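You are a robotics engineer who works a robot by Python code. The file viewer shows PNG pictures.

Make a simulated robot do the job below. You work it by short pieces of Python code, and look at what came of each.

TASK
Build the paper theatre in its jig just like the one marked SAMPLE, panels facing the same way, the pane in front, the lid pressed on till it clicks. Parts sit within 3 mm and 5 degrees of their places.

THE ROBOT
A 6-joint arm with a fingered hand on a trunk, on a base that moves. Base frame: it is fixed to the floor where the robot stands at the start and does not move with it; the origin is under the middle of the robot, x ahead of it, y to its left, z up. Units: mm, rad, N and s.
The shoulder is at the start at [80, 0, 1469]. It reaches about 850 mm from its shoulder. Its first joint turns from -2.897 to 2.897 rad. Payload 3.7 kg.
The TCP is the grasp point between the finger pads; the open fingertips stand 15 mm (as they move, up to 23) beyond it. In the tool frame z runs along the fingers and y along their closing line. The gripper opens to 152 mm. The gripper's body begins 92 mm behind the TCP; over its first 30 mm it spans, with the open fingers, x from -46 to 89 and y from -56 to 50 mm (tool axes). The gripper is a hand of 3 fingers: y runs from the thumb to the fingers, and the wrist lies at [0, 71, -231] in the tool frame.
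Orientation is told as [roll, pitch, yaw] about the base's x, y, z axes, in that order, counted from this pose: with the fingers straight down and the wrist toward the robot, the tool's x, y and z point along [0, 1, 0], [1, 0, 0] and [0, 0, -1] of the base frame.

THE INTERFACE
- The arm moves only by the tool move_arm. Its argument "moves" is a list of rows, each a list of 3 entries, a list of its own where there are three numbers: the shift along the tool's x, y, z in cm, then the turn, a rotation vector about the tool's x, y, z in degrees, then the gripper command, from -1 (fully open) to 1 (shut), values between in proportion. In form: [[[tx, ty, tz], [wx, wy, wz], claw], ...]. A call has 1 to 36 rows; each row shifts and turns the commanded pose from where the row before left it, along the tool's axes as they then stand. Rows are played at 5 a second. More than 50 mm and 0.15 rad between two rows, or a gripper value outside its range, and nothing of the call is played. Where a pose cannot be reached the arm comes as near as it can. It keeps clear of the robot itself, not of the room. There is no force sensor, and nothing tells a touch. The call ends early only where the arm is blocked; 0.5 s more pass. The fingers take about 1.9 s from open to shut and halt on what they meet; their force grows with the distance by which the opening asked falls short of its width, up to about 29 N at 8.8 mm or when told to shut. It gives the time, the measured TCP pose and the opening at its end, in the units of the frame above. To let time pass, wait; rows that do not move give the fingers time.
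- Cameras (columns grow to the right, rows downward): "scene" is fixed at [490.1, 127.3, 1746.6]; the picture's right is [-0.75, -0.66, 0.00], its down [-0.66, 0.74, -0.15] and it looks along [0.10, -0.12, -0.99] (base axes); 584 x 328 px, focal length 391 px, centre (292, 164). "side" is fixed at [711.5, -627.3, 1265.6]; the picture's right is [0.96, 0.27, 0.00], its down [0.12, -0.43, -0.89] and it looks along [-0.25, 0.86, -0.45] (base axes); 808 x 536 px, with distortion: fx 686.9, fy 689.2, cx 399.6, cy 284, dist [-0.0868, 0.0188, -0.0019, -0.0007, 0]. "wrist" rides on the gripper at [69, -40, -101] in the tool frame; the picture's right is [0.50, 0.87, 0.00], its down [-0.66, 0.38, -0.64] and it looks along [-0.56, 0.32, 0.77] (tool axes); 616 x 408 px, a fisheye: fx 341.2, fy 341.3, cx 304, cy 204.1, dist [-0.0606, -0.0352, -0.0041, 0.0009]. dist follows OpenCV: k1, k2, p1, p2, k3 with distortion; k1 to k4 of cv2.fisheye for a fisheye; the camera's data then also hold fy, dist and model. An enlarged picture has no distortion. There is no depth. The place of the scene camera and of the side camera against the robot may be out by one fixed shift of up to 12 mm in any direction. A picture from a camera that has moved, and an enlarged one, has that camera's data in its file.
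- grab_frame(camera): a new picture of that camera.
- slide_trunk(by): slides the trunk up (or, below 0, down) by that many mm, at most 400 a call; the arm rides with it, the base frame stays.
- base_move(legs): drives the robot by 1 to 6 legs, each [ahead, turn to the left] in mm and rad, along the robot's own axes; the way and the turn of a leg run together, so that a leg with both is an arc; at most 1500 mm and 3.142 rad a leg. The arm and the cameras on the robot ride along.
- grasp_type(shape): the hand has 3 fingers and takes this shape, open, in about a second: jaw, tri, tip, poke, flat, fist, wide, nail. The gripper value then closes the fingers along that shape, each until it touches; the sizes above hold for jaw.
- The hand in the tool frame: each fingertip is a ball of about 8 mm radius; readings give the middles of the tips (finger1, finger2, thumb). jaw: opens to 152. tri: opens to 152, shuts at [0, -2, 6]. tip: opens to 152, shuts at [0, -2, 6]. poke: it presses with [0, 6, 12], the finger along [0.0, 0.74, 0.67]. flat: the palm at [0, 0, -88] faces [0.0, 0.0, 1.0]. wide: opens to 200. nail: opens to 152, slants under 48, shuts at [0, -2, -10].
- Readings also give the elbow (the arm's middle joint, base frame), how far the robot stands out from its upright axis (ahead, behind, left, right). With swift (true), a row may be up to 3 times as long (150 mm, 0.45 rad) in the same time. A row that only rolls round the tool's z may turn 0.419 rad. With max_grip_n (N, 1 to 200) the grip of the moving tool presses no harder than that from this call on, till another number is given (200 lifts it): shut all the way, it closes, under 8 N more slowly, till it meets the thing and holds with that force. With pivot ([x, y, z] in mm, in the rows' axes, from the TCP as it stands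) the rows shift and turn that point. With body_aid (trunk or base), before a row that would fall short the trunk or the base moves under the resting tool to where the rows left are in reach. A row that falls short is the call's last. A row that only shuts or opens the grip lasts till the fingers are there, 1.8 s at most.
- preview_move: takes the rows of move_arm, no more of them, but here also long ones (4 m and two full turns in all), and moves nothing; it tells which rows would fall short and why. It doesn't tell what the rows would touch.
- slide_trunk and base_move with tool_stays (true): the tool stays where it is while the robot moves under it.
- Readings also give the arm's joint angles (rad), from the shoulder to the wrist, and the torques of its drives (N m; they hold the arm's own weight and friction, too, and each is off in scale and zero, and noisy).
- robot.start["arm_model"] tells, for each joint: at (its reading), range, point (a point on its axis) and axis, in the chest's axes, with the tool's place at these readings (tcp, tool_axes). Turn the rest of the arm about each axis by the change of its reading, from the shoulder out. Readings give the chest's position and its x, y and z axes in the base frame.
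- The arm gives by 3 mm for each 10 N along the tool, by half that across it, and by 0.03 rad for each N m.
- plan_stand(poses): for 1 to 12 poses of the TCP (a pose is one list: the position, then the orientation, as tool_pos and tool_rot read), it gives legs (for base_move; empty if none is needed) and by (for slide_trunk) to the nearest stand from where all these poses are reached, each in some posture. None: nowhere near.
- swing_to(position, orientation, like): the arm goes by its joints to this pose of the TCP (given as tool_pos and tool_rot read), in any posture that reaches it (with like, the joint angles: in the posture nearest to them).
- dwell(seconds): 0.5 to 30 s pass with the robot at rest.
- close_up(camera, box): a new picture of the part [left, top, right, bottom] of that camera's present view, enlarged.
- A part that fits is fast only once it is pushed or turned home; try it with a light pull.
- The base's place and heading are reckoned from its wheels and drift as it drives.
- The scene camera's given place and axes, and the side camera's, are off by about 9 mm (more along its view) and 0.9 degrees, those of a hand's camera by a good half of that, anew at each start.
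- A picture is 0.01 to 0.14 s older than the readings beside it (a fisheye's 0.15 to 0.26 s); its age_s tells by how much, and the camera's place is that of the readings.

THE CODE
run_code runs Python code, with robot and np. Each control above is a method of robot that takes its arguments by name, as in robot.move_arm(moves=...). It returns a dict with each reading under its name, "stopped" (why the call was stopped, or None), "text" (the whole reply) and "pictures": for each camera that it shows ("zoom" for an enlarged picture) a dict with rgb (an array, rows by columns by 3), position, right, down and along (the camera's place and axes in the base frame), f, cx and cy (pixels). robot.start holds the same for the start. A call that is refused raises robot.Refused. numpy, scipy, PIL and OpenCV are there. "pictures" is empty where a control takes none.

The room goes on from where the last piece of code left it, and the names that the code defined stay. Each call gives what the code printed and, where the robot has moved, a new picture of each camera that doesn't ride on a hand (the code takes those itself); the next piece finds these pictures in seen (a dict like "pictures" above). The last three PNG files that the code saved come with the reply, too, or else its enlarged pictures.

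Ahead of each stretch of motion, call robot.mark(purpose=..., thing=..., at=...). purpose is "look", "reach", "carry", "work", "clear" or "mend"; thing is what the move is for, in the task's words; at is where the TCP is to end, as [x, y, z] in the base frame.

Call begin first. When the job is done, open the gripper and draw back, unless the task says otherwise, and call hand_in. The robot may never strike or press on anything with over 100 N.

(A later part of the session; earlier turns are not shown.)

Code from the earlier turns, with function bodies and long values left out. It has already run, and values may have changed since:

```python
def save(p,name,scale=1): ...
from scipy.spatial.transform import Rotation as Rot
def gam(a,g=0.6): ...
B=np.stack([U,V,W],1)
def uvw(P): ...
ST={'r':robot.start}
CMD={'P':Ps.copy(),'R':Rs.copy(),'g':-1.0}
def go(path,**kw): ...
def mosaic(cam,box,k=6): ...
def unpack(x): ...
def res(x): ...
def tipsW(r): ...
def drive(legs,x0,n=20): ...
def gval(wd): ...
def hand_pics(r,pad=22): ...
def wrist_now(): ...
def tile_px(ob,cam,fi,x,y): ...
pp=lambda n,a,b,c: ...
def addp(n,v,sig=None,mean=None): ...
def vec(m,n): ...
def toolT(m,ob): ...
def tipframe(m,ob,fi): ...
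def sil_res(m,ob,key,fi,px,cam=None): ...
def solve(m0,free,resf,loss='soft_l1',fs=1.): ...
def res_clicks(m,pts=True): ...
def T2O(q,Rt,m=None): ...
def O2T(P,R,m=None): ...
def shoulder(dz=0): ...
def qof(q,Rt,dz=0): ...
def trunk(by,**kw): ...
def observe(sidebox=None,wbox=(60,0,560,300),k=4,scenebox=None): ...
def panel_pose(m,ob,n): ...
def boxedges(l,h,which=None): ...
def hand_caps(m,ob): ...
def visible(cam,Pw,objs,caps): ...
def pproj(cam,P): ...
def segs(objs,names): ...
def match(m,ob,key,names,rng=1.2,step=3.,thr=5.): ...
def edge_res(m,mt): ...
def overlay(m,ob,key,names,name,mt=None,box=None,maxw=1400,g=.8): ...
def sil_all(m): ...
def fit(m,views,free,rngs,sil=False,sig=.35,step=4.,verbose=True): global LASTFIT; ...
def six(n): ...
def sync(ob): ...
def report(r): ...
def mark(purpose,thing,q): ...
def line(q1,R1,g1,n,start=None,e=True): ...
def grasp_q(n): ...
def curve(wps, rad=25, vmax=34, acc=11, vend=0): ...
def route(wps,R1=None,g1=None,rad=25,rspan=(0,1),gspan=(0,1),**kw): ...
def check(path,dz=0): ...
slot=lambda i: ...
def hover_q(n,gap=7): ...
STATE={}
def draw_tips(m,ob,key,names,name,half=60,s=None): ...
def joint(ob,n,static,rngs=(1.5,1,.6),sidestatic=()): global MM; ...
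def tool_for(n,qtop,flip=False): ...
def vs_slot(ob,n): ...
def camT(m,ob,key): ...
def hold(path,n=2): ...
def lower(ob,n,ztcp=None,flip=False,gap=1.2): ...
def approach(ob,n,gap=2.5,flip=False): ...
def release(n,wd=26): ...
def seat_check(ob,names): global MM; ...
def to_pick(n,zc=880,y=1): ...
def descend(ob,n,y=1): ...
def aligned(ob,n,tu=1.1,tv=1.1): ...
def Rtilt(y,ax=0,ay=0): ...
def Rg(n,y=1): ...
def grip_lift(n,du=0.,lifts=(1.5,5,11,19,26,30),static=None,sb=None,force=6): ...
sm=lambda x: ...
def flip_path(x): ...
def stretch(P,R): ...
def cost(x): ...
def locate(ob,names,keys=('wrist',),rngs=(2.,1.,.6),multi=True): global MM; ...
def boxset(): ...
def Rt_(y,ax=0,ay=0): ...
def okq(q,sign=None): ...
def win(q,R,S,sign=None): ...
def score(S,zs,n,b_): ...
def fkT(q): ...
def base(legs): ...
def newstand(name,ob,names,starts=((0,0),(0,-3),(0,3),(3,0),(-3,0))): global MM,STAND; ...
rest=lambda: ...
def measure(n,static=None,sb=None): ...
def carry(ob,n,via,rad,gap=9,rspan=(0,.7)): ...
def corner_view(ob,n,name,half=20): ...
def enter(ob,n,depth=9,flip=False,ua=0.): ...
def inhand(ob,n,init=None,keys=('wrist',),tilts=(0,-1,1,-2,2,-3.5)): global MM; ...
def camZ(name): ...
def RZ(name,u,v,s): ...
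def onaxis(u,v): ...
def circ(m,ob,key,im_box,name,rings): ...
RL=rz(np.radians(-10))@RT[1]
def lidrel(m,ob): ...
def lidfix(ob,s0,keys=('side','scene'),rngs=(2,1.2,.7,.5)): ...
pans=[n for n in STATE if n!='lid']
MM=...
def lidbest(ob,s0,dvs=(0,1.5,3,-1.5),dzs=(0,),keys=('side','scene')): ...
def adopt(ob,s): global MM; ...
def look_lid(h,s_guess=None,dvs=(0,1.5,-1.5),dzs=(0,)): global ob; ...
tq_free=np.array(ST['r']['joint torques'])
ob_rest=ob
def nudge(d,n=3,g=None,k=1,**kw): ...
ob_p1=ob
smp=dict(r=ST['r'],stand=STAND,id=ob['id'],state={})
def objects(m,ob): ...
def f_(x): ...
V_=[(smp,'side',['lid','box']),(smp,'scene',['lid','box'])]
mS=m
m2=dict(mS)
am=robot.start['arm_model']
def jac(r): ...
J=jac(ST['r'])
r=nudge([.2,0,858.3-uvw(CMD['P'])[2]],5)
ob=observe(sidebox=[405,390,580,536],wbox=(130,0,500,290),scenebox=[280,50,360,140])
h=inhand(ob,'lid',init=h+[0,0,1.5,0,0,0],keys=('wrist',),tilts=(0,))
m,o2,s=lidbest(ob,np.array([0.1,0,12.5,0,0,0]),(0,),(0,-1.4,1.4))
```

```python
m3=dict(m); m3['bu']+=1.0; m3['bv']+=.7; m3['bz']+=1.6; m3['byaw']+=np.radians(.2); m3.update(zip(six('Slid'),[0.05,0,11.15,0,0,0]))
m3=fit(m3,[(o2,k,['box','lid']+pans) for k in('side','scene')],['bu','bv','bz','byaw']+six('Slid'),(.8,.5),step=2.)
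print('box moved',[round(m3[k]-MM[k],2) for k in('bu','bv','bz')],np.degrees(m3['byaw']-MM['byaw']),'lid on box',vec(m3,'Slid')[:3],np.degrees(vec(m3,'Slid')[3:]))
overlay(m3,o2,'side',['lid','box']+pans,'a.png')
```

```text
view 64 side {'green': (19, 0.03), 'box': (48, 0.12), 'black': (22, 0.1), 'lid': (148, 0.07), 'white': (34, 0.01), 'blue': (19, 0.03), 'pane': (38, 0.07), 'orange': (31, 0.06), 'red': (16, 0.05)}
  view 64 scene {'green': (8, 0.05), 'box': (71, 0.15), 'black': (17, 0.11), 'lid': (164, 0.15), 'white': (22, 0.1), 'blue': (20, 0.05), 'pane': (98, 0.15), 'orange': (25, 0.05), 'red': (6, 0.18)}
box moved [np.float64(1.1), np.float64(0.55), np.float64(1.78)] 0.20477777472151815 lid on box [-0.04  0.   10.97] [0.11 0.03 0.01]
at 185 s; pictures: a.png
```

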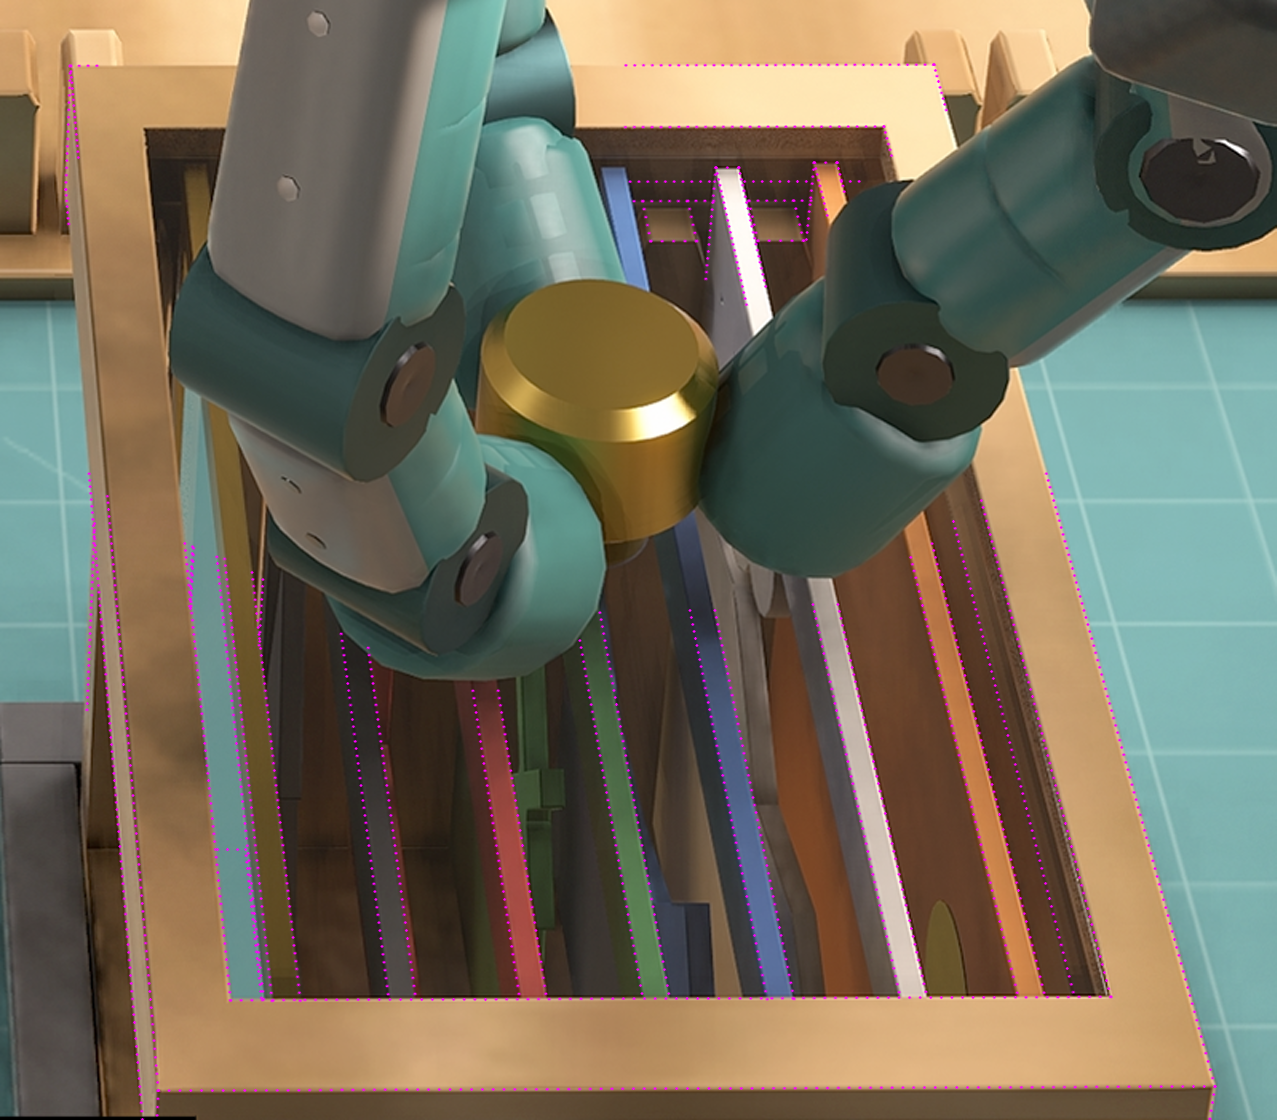

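```python
mark('work','lid',[592.8,-334,856])
r=nudge([-.9,-.5,-2.9],2)
print('F',np.linalg.lstsq(J,np.array(r['joint torques'])-tq_free,rcond=None)[0])
ob=observe(sidebox=[405,390,580,536],wbox=(130,0,500,290),scenebox=[280,50,360,140])
h=inhand(ob,'lid',init=h,keys=('wrist',),tilts=(0,))
m,o2,s=lidbest(ob,np.array([0.1,0,11.2,0,0,0]),(0,),(0,1.))
overlay(m,o2,'side',['lid','box']+pans,'a.png')
```

```text
t 185.6 stopped None T [ 592.52 -334.21  856.17] w 17.7 q [-0.211, 0.522, 0.0, 1.276, 0.595, -1.424, 2.164] chest z 1341.3
   reading - cmd [0.98 0.33 0.77] [-0.39  0.23  0.13] tips [[14.4, 9.9, 4.7], [-13.5, 7.7, 6.0], [-0.5, -14.6, 6.4]]
dtorque [ 0.14  0.78  0.01  0.01 -0.06  0.04  0.  ]
F [-0.02 -0.63  0.62]
inliers 189 in hand [ 1.09  1.24 15.72] [ -0.24   1.49 -10.83]
0 0 [113, 99] [ 0.51  0.05 11.16] [-0.05 -0.04  0.36]
0 1.0 [113, 100] [ 0.51  0.05 11.17] [-0.05 -0.04  0.36]
at 186 s; pictures: scene, side, a.png
```

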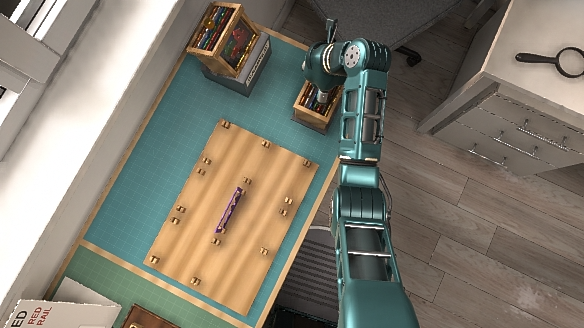

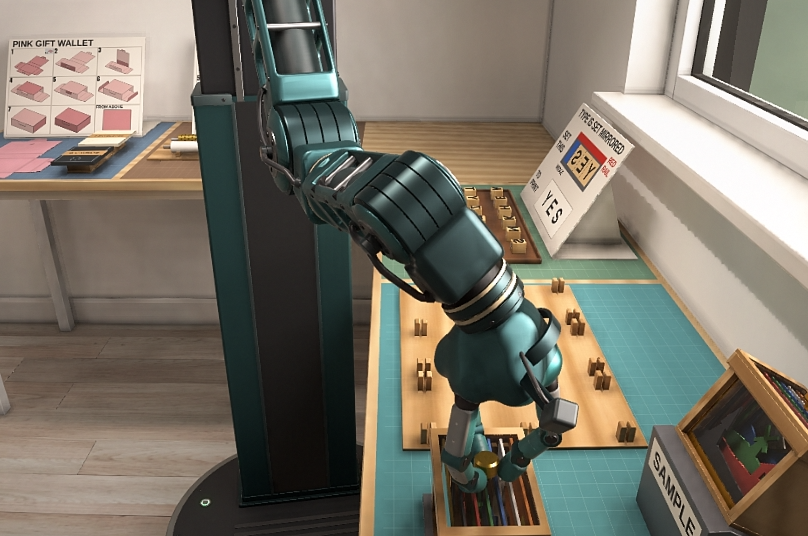

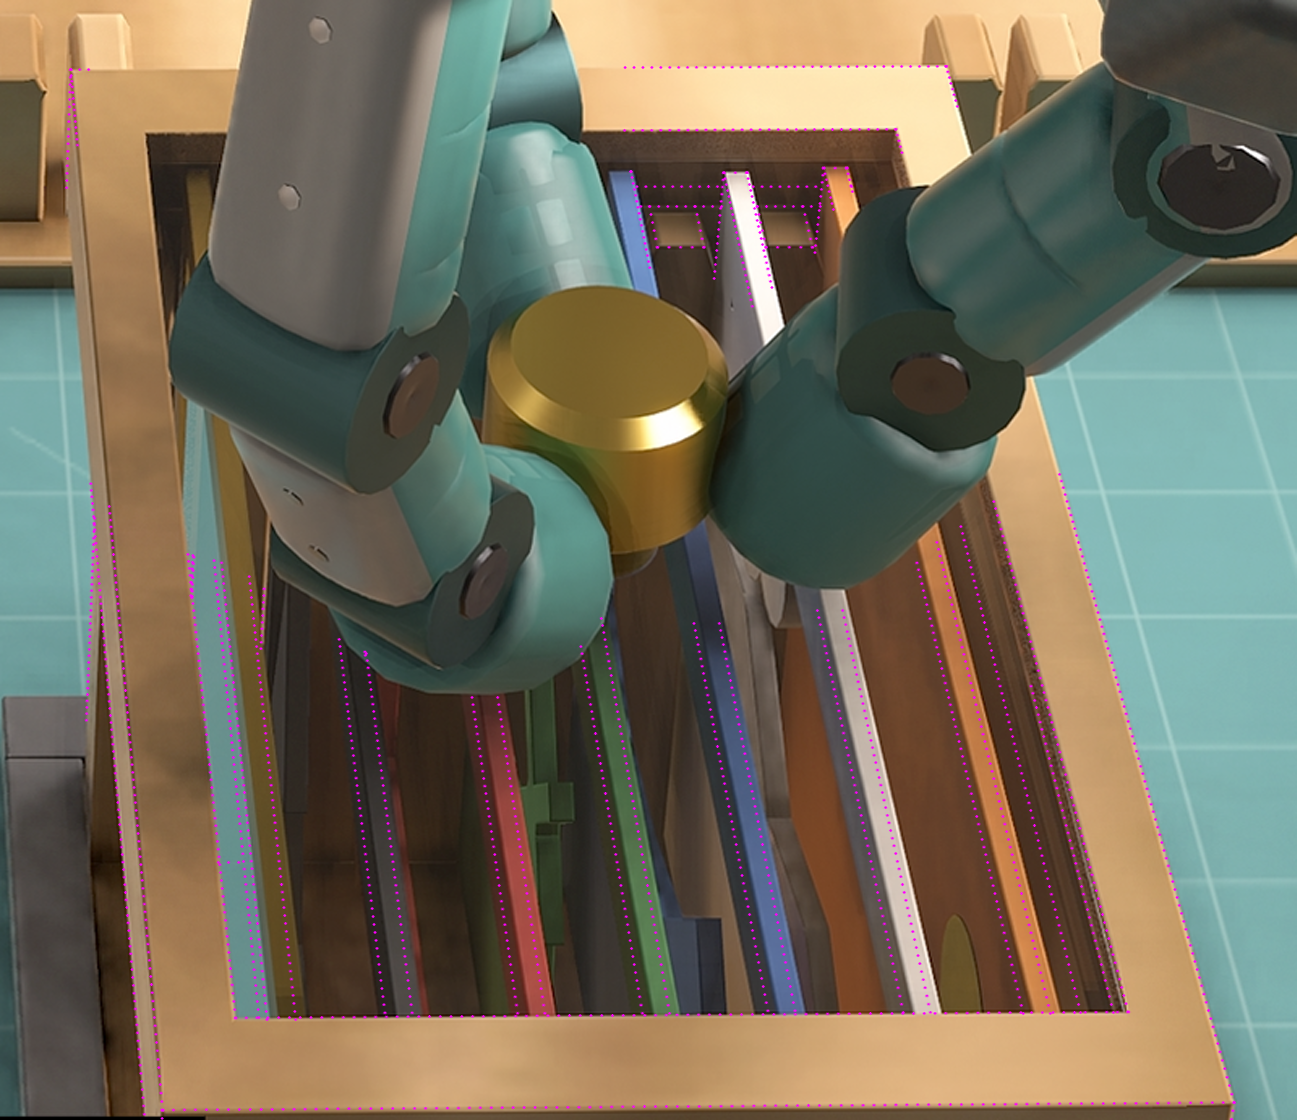

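```python
q0=uvw(CMD['P']); R0_=CMD['R']; qe=np.array([570.,-190,965])
p0=[(CMD['P'].copy(),R0_,gval(36))]
g_keep=CMD['g']; CMD['g']=gval(36)
p1=route([q0+[0,0,60],qe],RL,-1.,rad=30,gspan=(.06,.85),rspan=(.3,1),vmax=32,acc=8)
CMD['g']=g_keep
p=p0+p1; print(check(p)); 
for P,R,g in p: print(uvw(P),round(76*(1-g)))
mark('clear','lid',qe)
r=go(p)
ob=observe(sidebox=[405,390,580,536],wbox=(130,0,500,290),scenebox=[280,50,360,140])
STATE['lid']=('on',); ob['state']=dict(STATE)
m3=dict(MM); m3['bu']+=.45; m3['byaw']+=np.radians(.3); m3.update(zip(six('Slid'),[0,0,11.05,0,0,0]))
V_=[(ob,k,['box','lid']+pans) for k in('side','scene')]
m3=fit(m3,V_,['bu','bv','bz','byaw']+six('Slid'),(.8,.5),step=2.)
m3=fit(m3,V_,['bu','bv','bz','byaw']+six('Slid')+sum([six('S'+n) for n in pans],[]),(.8,.5),step=2.)
print('box moved',[round(m3[k]-MM[k],2) for k in('bu','bv','bz')],np.degrees(m3['byaw']-MM['byaw']),'lid on box',vec(m3,'Slid')[:3],np.degrees(vec(m3,'Slid')[3:]))
for n in pans: print(n,STATE[n],vec(m3,'S'+n)[:3],np.degrees(vec(m3,'S'+n)[3:]))
overlay(m3,ob,'side',['lid','box']+pans,'a.png'); save(gam(mosaic('scene',[178,0,360,140])['rgb'],.75),'b.png',1.3); save(ob['wfull'],'c.png',2)
```

```text
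Traceback (most recent call last):
  File "code112", line 7, in <module>
    p=p0+p1; print(check(p));
                   ~~~~~^^^
  File "code29", line 23, in check
    qs=[qof(uvw(P),R,dz) for P,R,g in path]; return round(float(min(margin(q) for q in qs)),3),stepsize(path)
                                                                ~~~^^^^^^^^^^^^^^^^^^^^^^^
  File "code29", line 23, in <genexpr>
    qs=[qof(uvw(P),R,dz) for P,R,g in path]; return round(float(min(margin(q) for q in qs)),3),stepsize(path)
                                                                    ~~~~~~^^^
  File "code9", line 34, in margin
    return min(np.min(q[J]-lo[J]),np.min(hi[J]-q[J]))
                      ~^^^
IndexError: arrays used as indices must be of integer (or boolean) type
at 186 s; pictures: none, as the robot has not moved
```

```python
JAC=J; J=[0,1,3,4,5,6]
print(np.round(qof(uvw(CMD['P']),CMD['R']),3),ST['r']['joint angles'],CMD['g'])
print(check(p))
for P,R,g in p: print(uvw(P),round(76*(1-g)))
```

```text
[-0.21  0.52  0.    1.27  0.6  -1.42  2.16] [-0.211, 0.522, 0.0, 1.276, 0.595, -1.424, 2.164] 1.0
(0.109, (11, np.float64(31.122179757767437), np.float64(0.006669982242935442)))
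[ 591.54 -334.54  855.4 ] 36
[ 591.54 -334.54  863.18] 36
[ 591.54 -334.54  878.74] 44
[ 591.14 -331.87  901.77] 60
[ 588.02 -310.9   923.29] 82
[ 583.68 -281.82  933.49] 104
[ 579.34 -252.67  943.49] 127
[ 575.38 -226.07  952.62] 147
[ 572.5  -206.76  959.25] 152
[ 570.71 -194.74  963.37] 152
[ 570. -190.  965.] 152
at 186 s; pictures: none, as the robot has not moved
```

```python
mark('clear','lid',qe)
r=go(p)
ob=observe(sidebox=[405,390,580,536],wbox=(130,0,500,290),scenebox=[280,50,360,140])
STATE['lid']=('on',); ob['state']=dict(STATE)
m3=dict(MM); m3['bu']+=.45; m3['byaw']+=np.radians(.3); m3.update(zip(six('Slid'),[0,0,11.05,0,0,0]))
V_=[(ob,k,['box','lid']+pans) for k in('side','scene')]
m3=fit(m3,V_,['bu','bv','bz','byaw']+six('Slid'),(.8,.5),step=2.)
m3=fit(m3,V_,['bu','bv','bz','byaw']+six('Slid')+sum([six('S'+n) for n in pans],[]),(.8,.5),step=2.)
print('box moved',[round(m3[k]-MM[k],2) for k in('bu','bv','bz')],np.degrees(m3['byaw']-MM['byaw']),'lid on box',vec(m3,'Slid')[:3],np.degrees(vec(m3,'Slid')[3:]))
for n in pans: print(n,STATE[n],vec(m3,'S'+n)[:3],np.degrees(vec(m3,'S'+n)[3:]))
overlay(m3,ob,'side',['lid','box']+pans,'a.png'); save(gam(mosaic('scene',[178,0,360,140])['rgb'],.75),'b.png',1.3); save(ob['wfull'],'c.png',2)
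```

```text
t 189.1 stopped None T [ 572.5  -189.57  962.94] w 144.2 q [-0.332, 0.258, 0.0, 2.169, 0.552, -1.892, 2.569] chest z 1340.8
   reading - cmd [ 2.5   0.43 -2.06] [-0.24  0.19 -0.09] tips [[73.1, 41.4, 5.6], [-73.2, 41.7, 6.7], [0.5, -83.7, 6.1]]
  view 66 side {'green': (31, 0.04), 'box': (135, 0.04), 'black': (54, 0.09), 'lid': (196, 0.03), 'white': (52, 0.01), 'blue': (31, 0.04), 'pane': (96, 0.04), 'orange': (51, 0.04), 'red': (59, 0.04)}
  view 66 scene {'green': (21, 0.06), 'box': (205, 0.1), 'black': (33, 0.11), 'lid': (104, 0.05), 'white': (28, 0.09), 'blue': (21, 0.11), 'pane': (97, 0.24), 'orange': (23, 0.32), 'red': (30, 0.09)}
  view 66 side {'green': (31, 0.03), 'box': (136, 0.04), 'black': (55, 0.08), 'lid': (196, 0.04), 'white': (52, 0.02), 'blue': (31, 0.03), 'pane': (94, 0.06), 'orange': (51, 0.02), 'red': (58, 0.05)}
  view 66 scene {'green': (22, 0.09), 'box': (217, 0.09), 'black': (32, 0.09), 'lid': (104, 0.06), 'white': (28, 0.1), 'blue': (21, 0.06), 'pane': (96, 0.21), 'orange': (22, 0.31), 'red': (32, 0.1)}
box moved [np.float64(0.57), np.float64(-0.27), np.float64(0.05)] 0.3700167508215166 lid on box [ 0.    0.03 11.1 ] [-0.05 -0.02 -0.01]
black ('slot', 1) [-0.51 -0.23 -0.3 ] [-0.12 -0.04 -0.07]
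white ('slot', 5) [ 0.15 -0.29 -0.34] [-0.04 -0.02 -0.  ]
green ('slot', 3) [-0.35  0.44 -0.38] [ 0.05 -0.    0.02]
red ('slot', 2) [-0.07 -0.49 -0.2 ] [-0.15 -0.02 -0.04]
blue ('slot', 4) [-0.54 -0.07 -0.37] [-0.02 -0.01  0.03]
orange ('slot', 6) [-0.57  0.35 -0.38] [ 0.05 -0.01  0.03]
pane ('slot', 0) [ 0.44  0.41 -0.38] [-0.03  0.13  0.01]
at 189 s; pictures: scene, side, a.png, b.png, c.png
```

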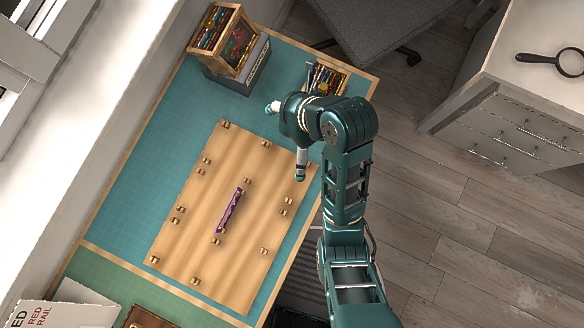

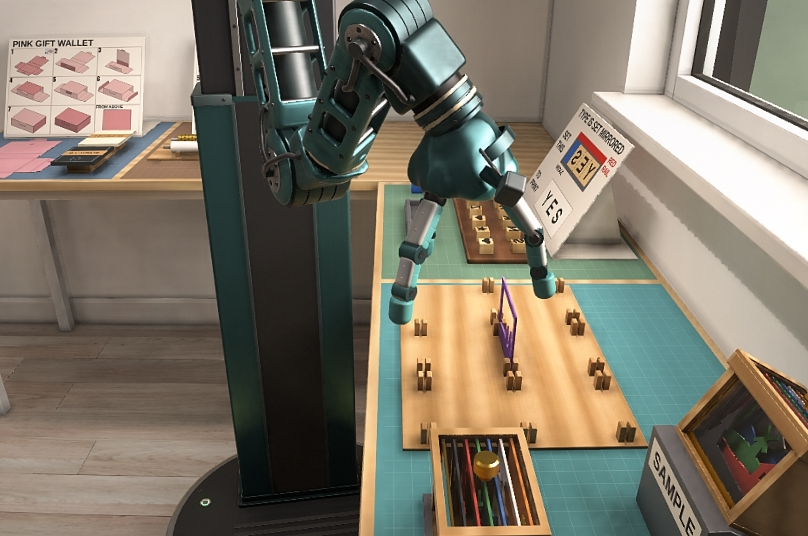

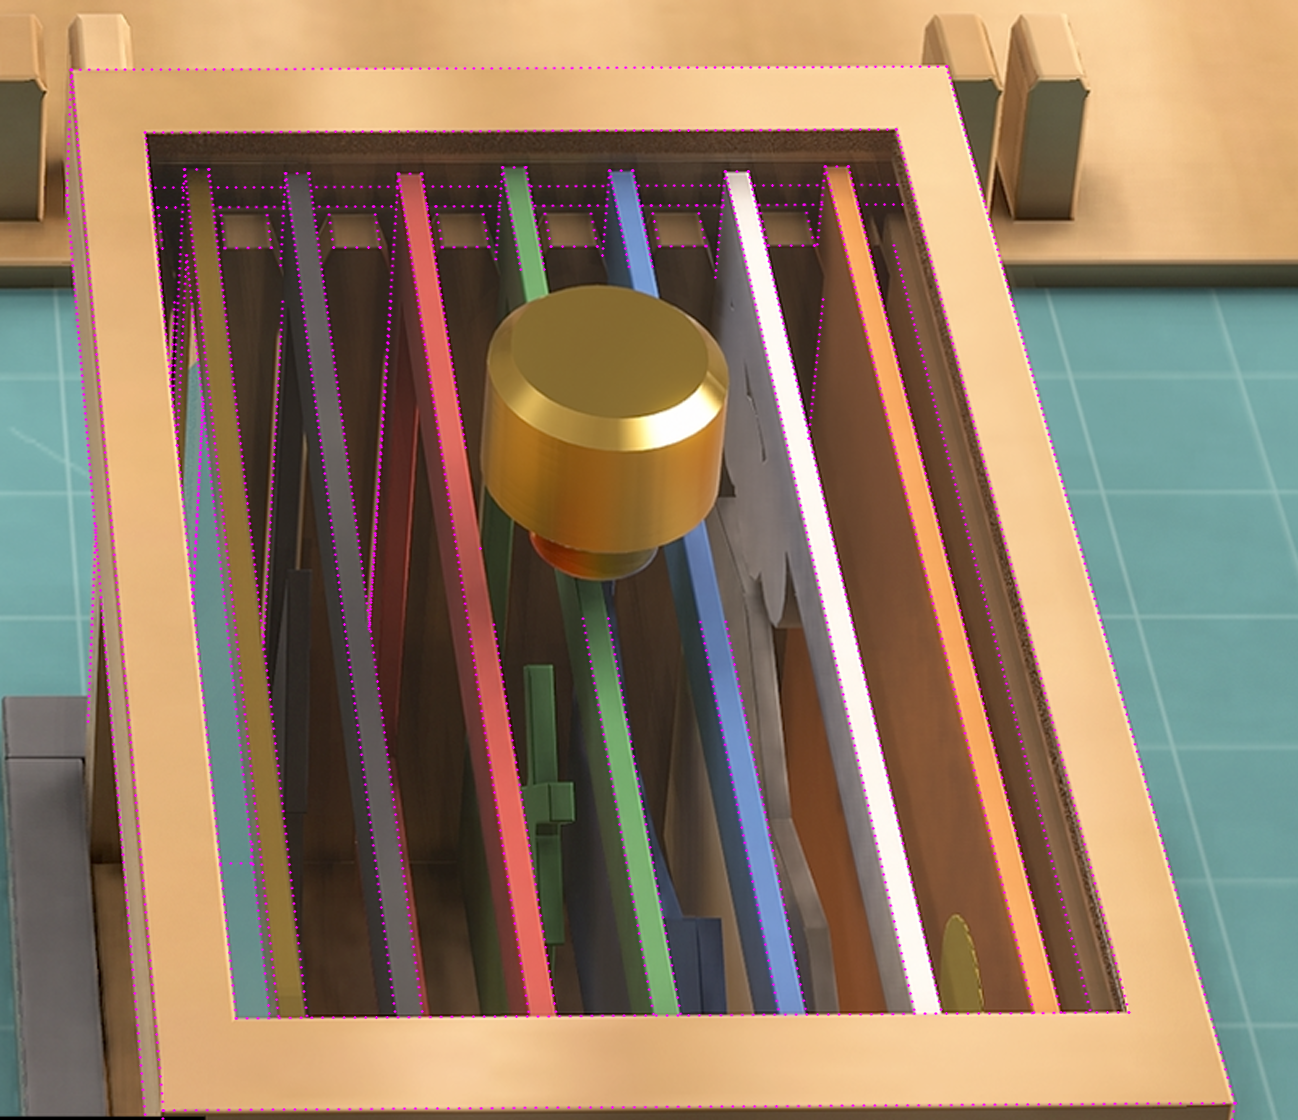

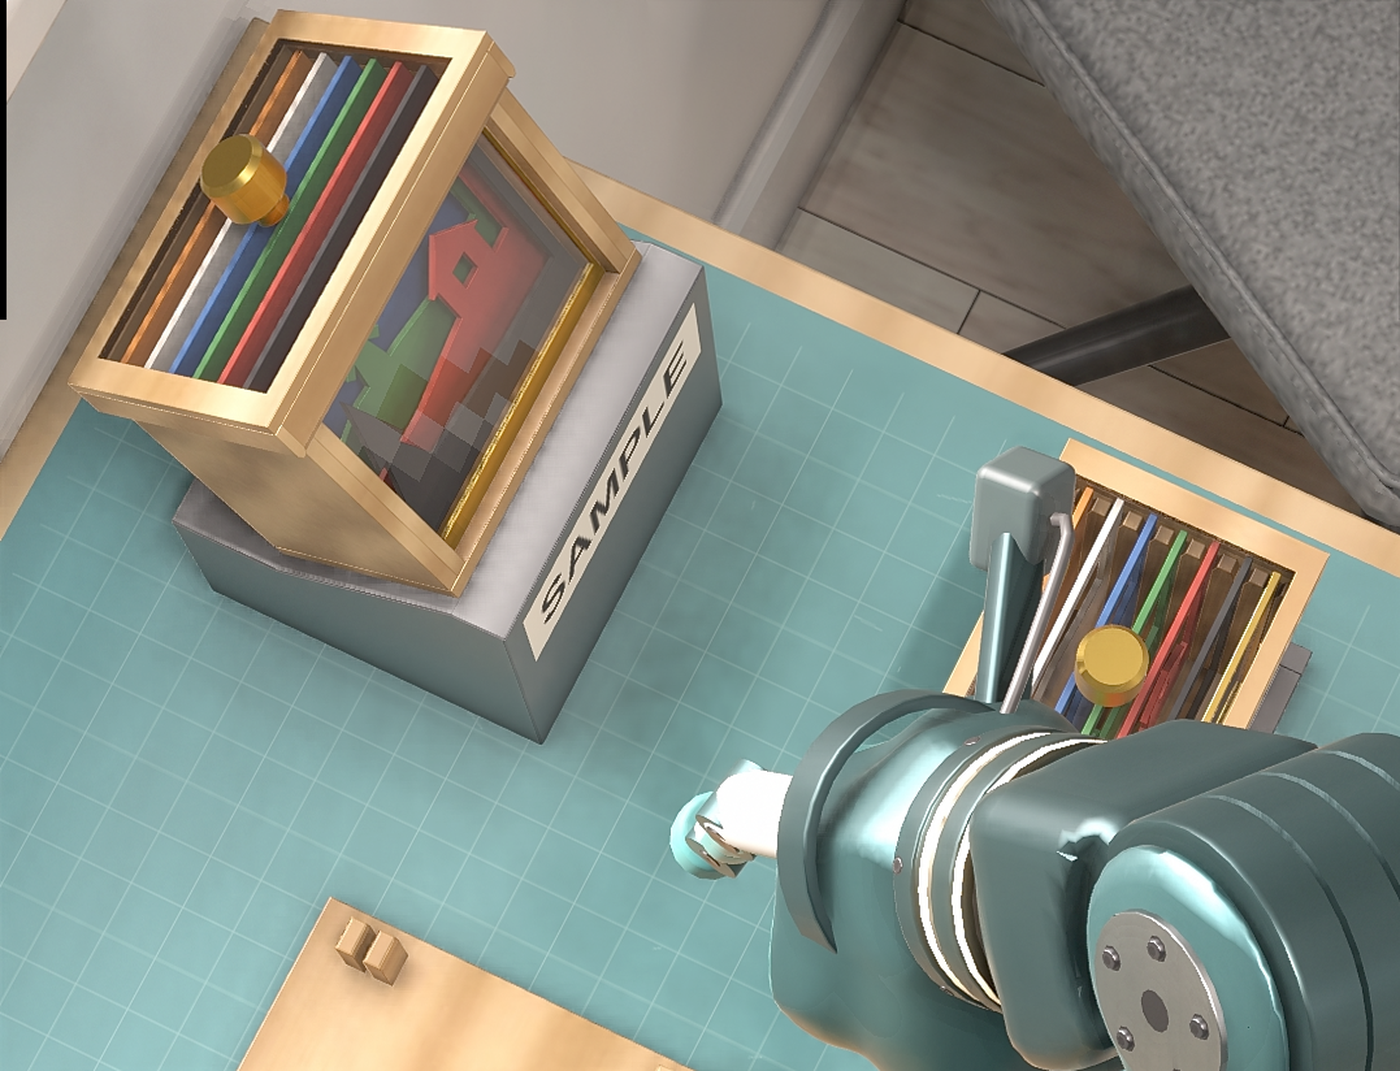

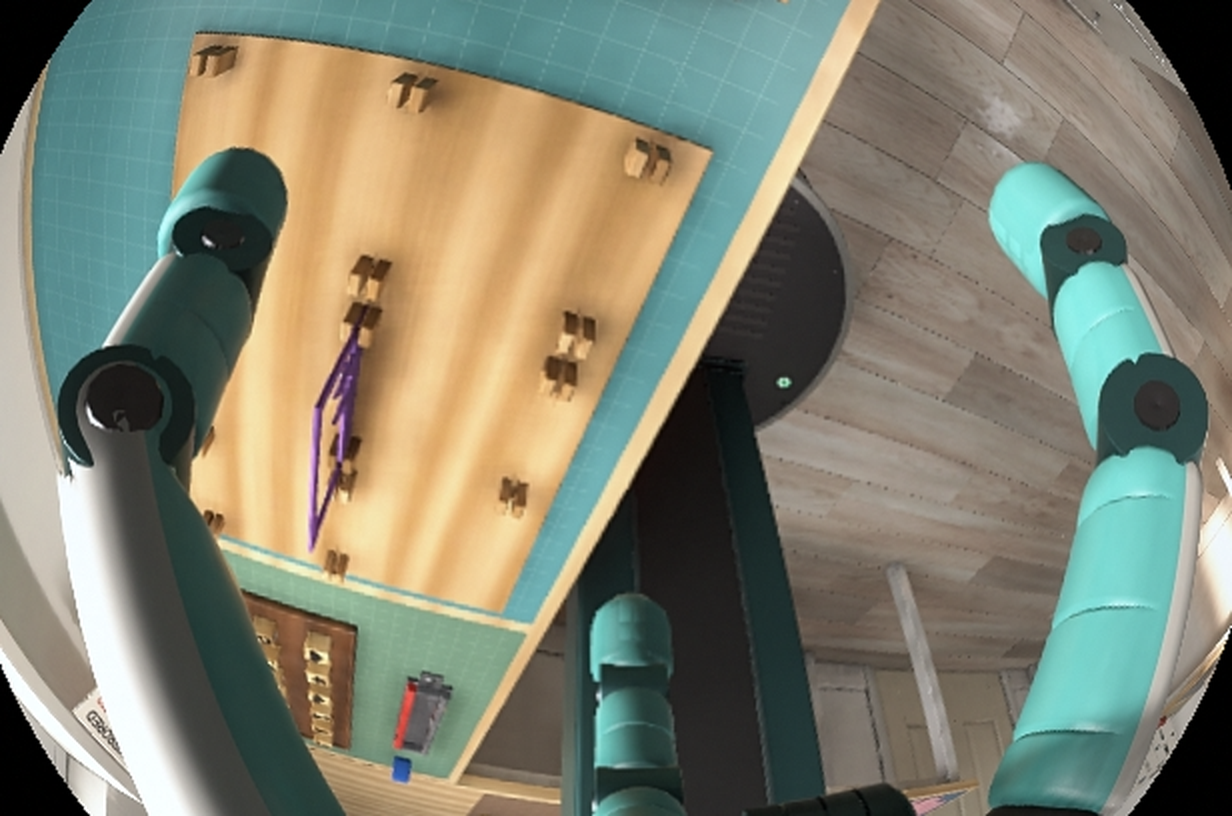

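Request:
hand_in()

```text
Handed in.
```

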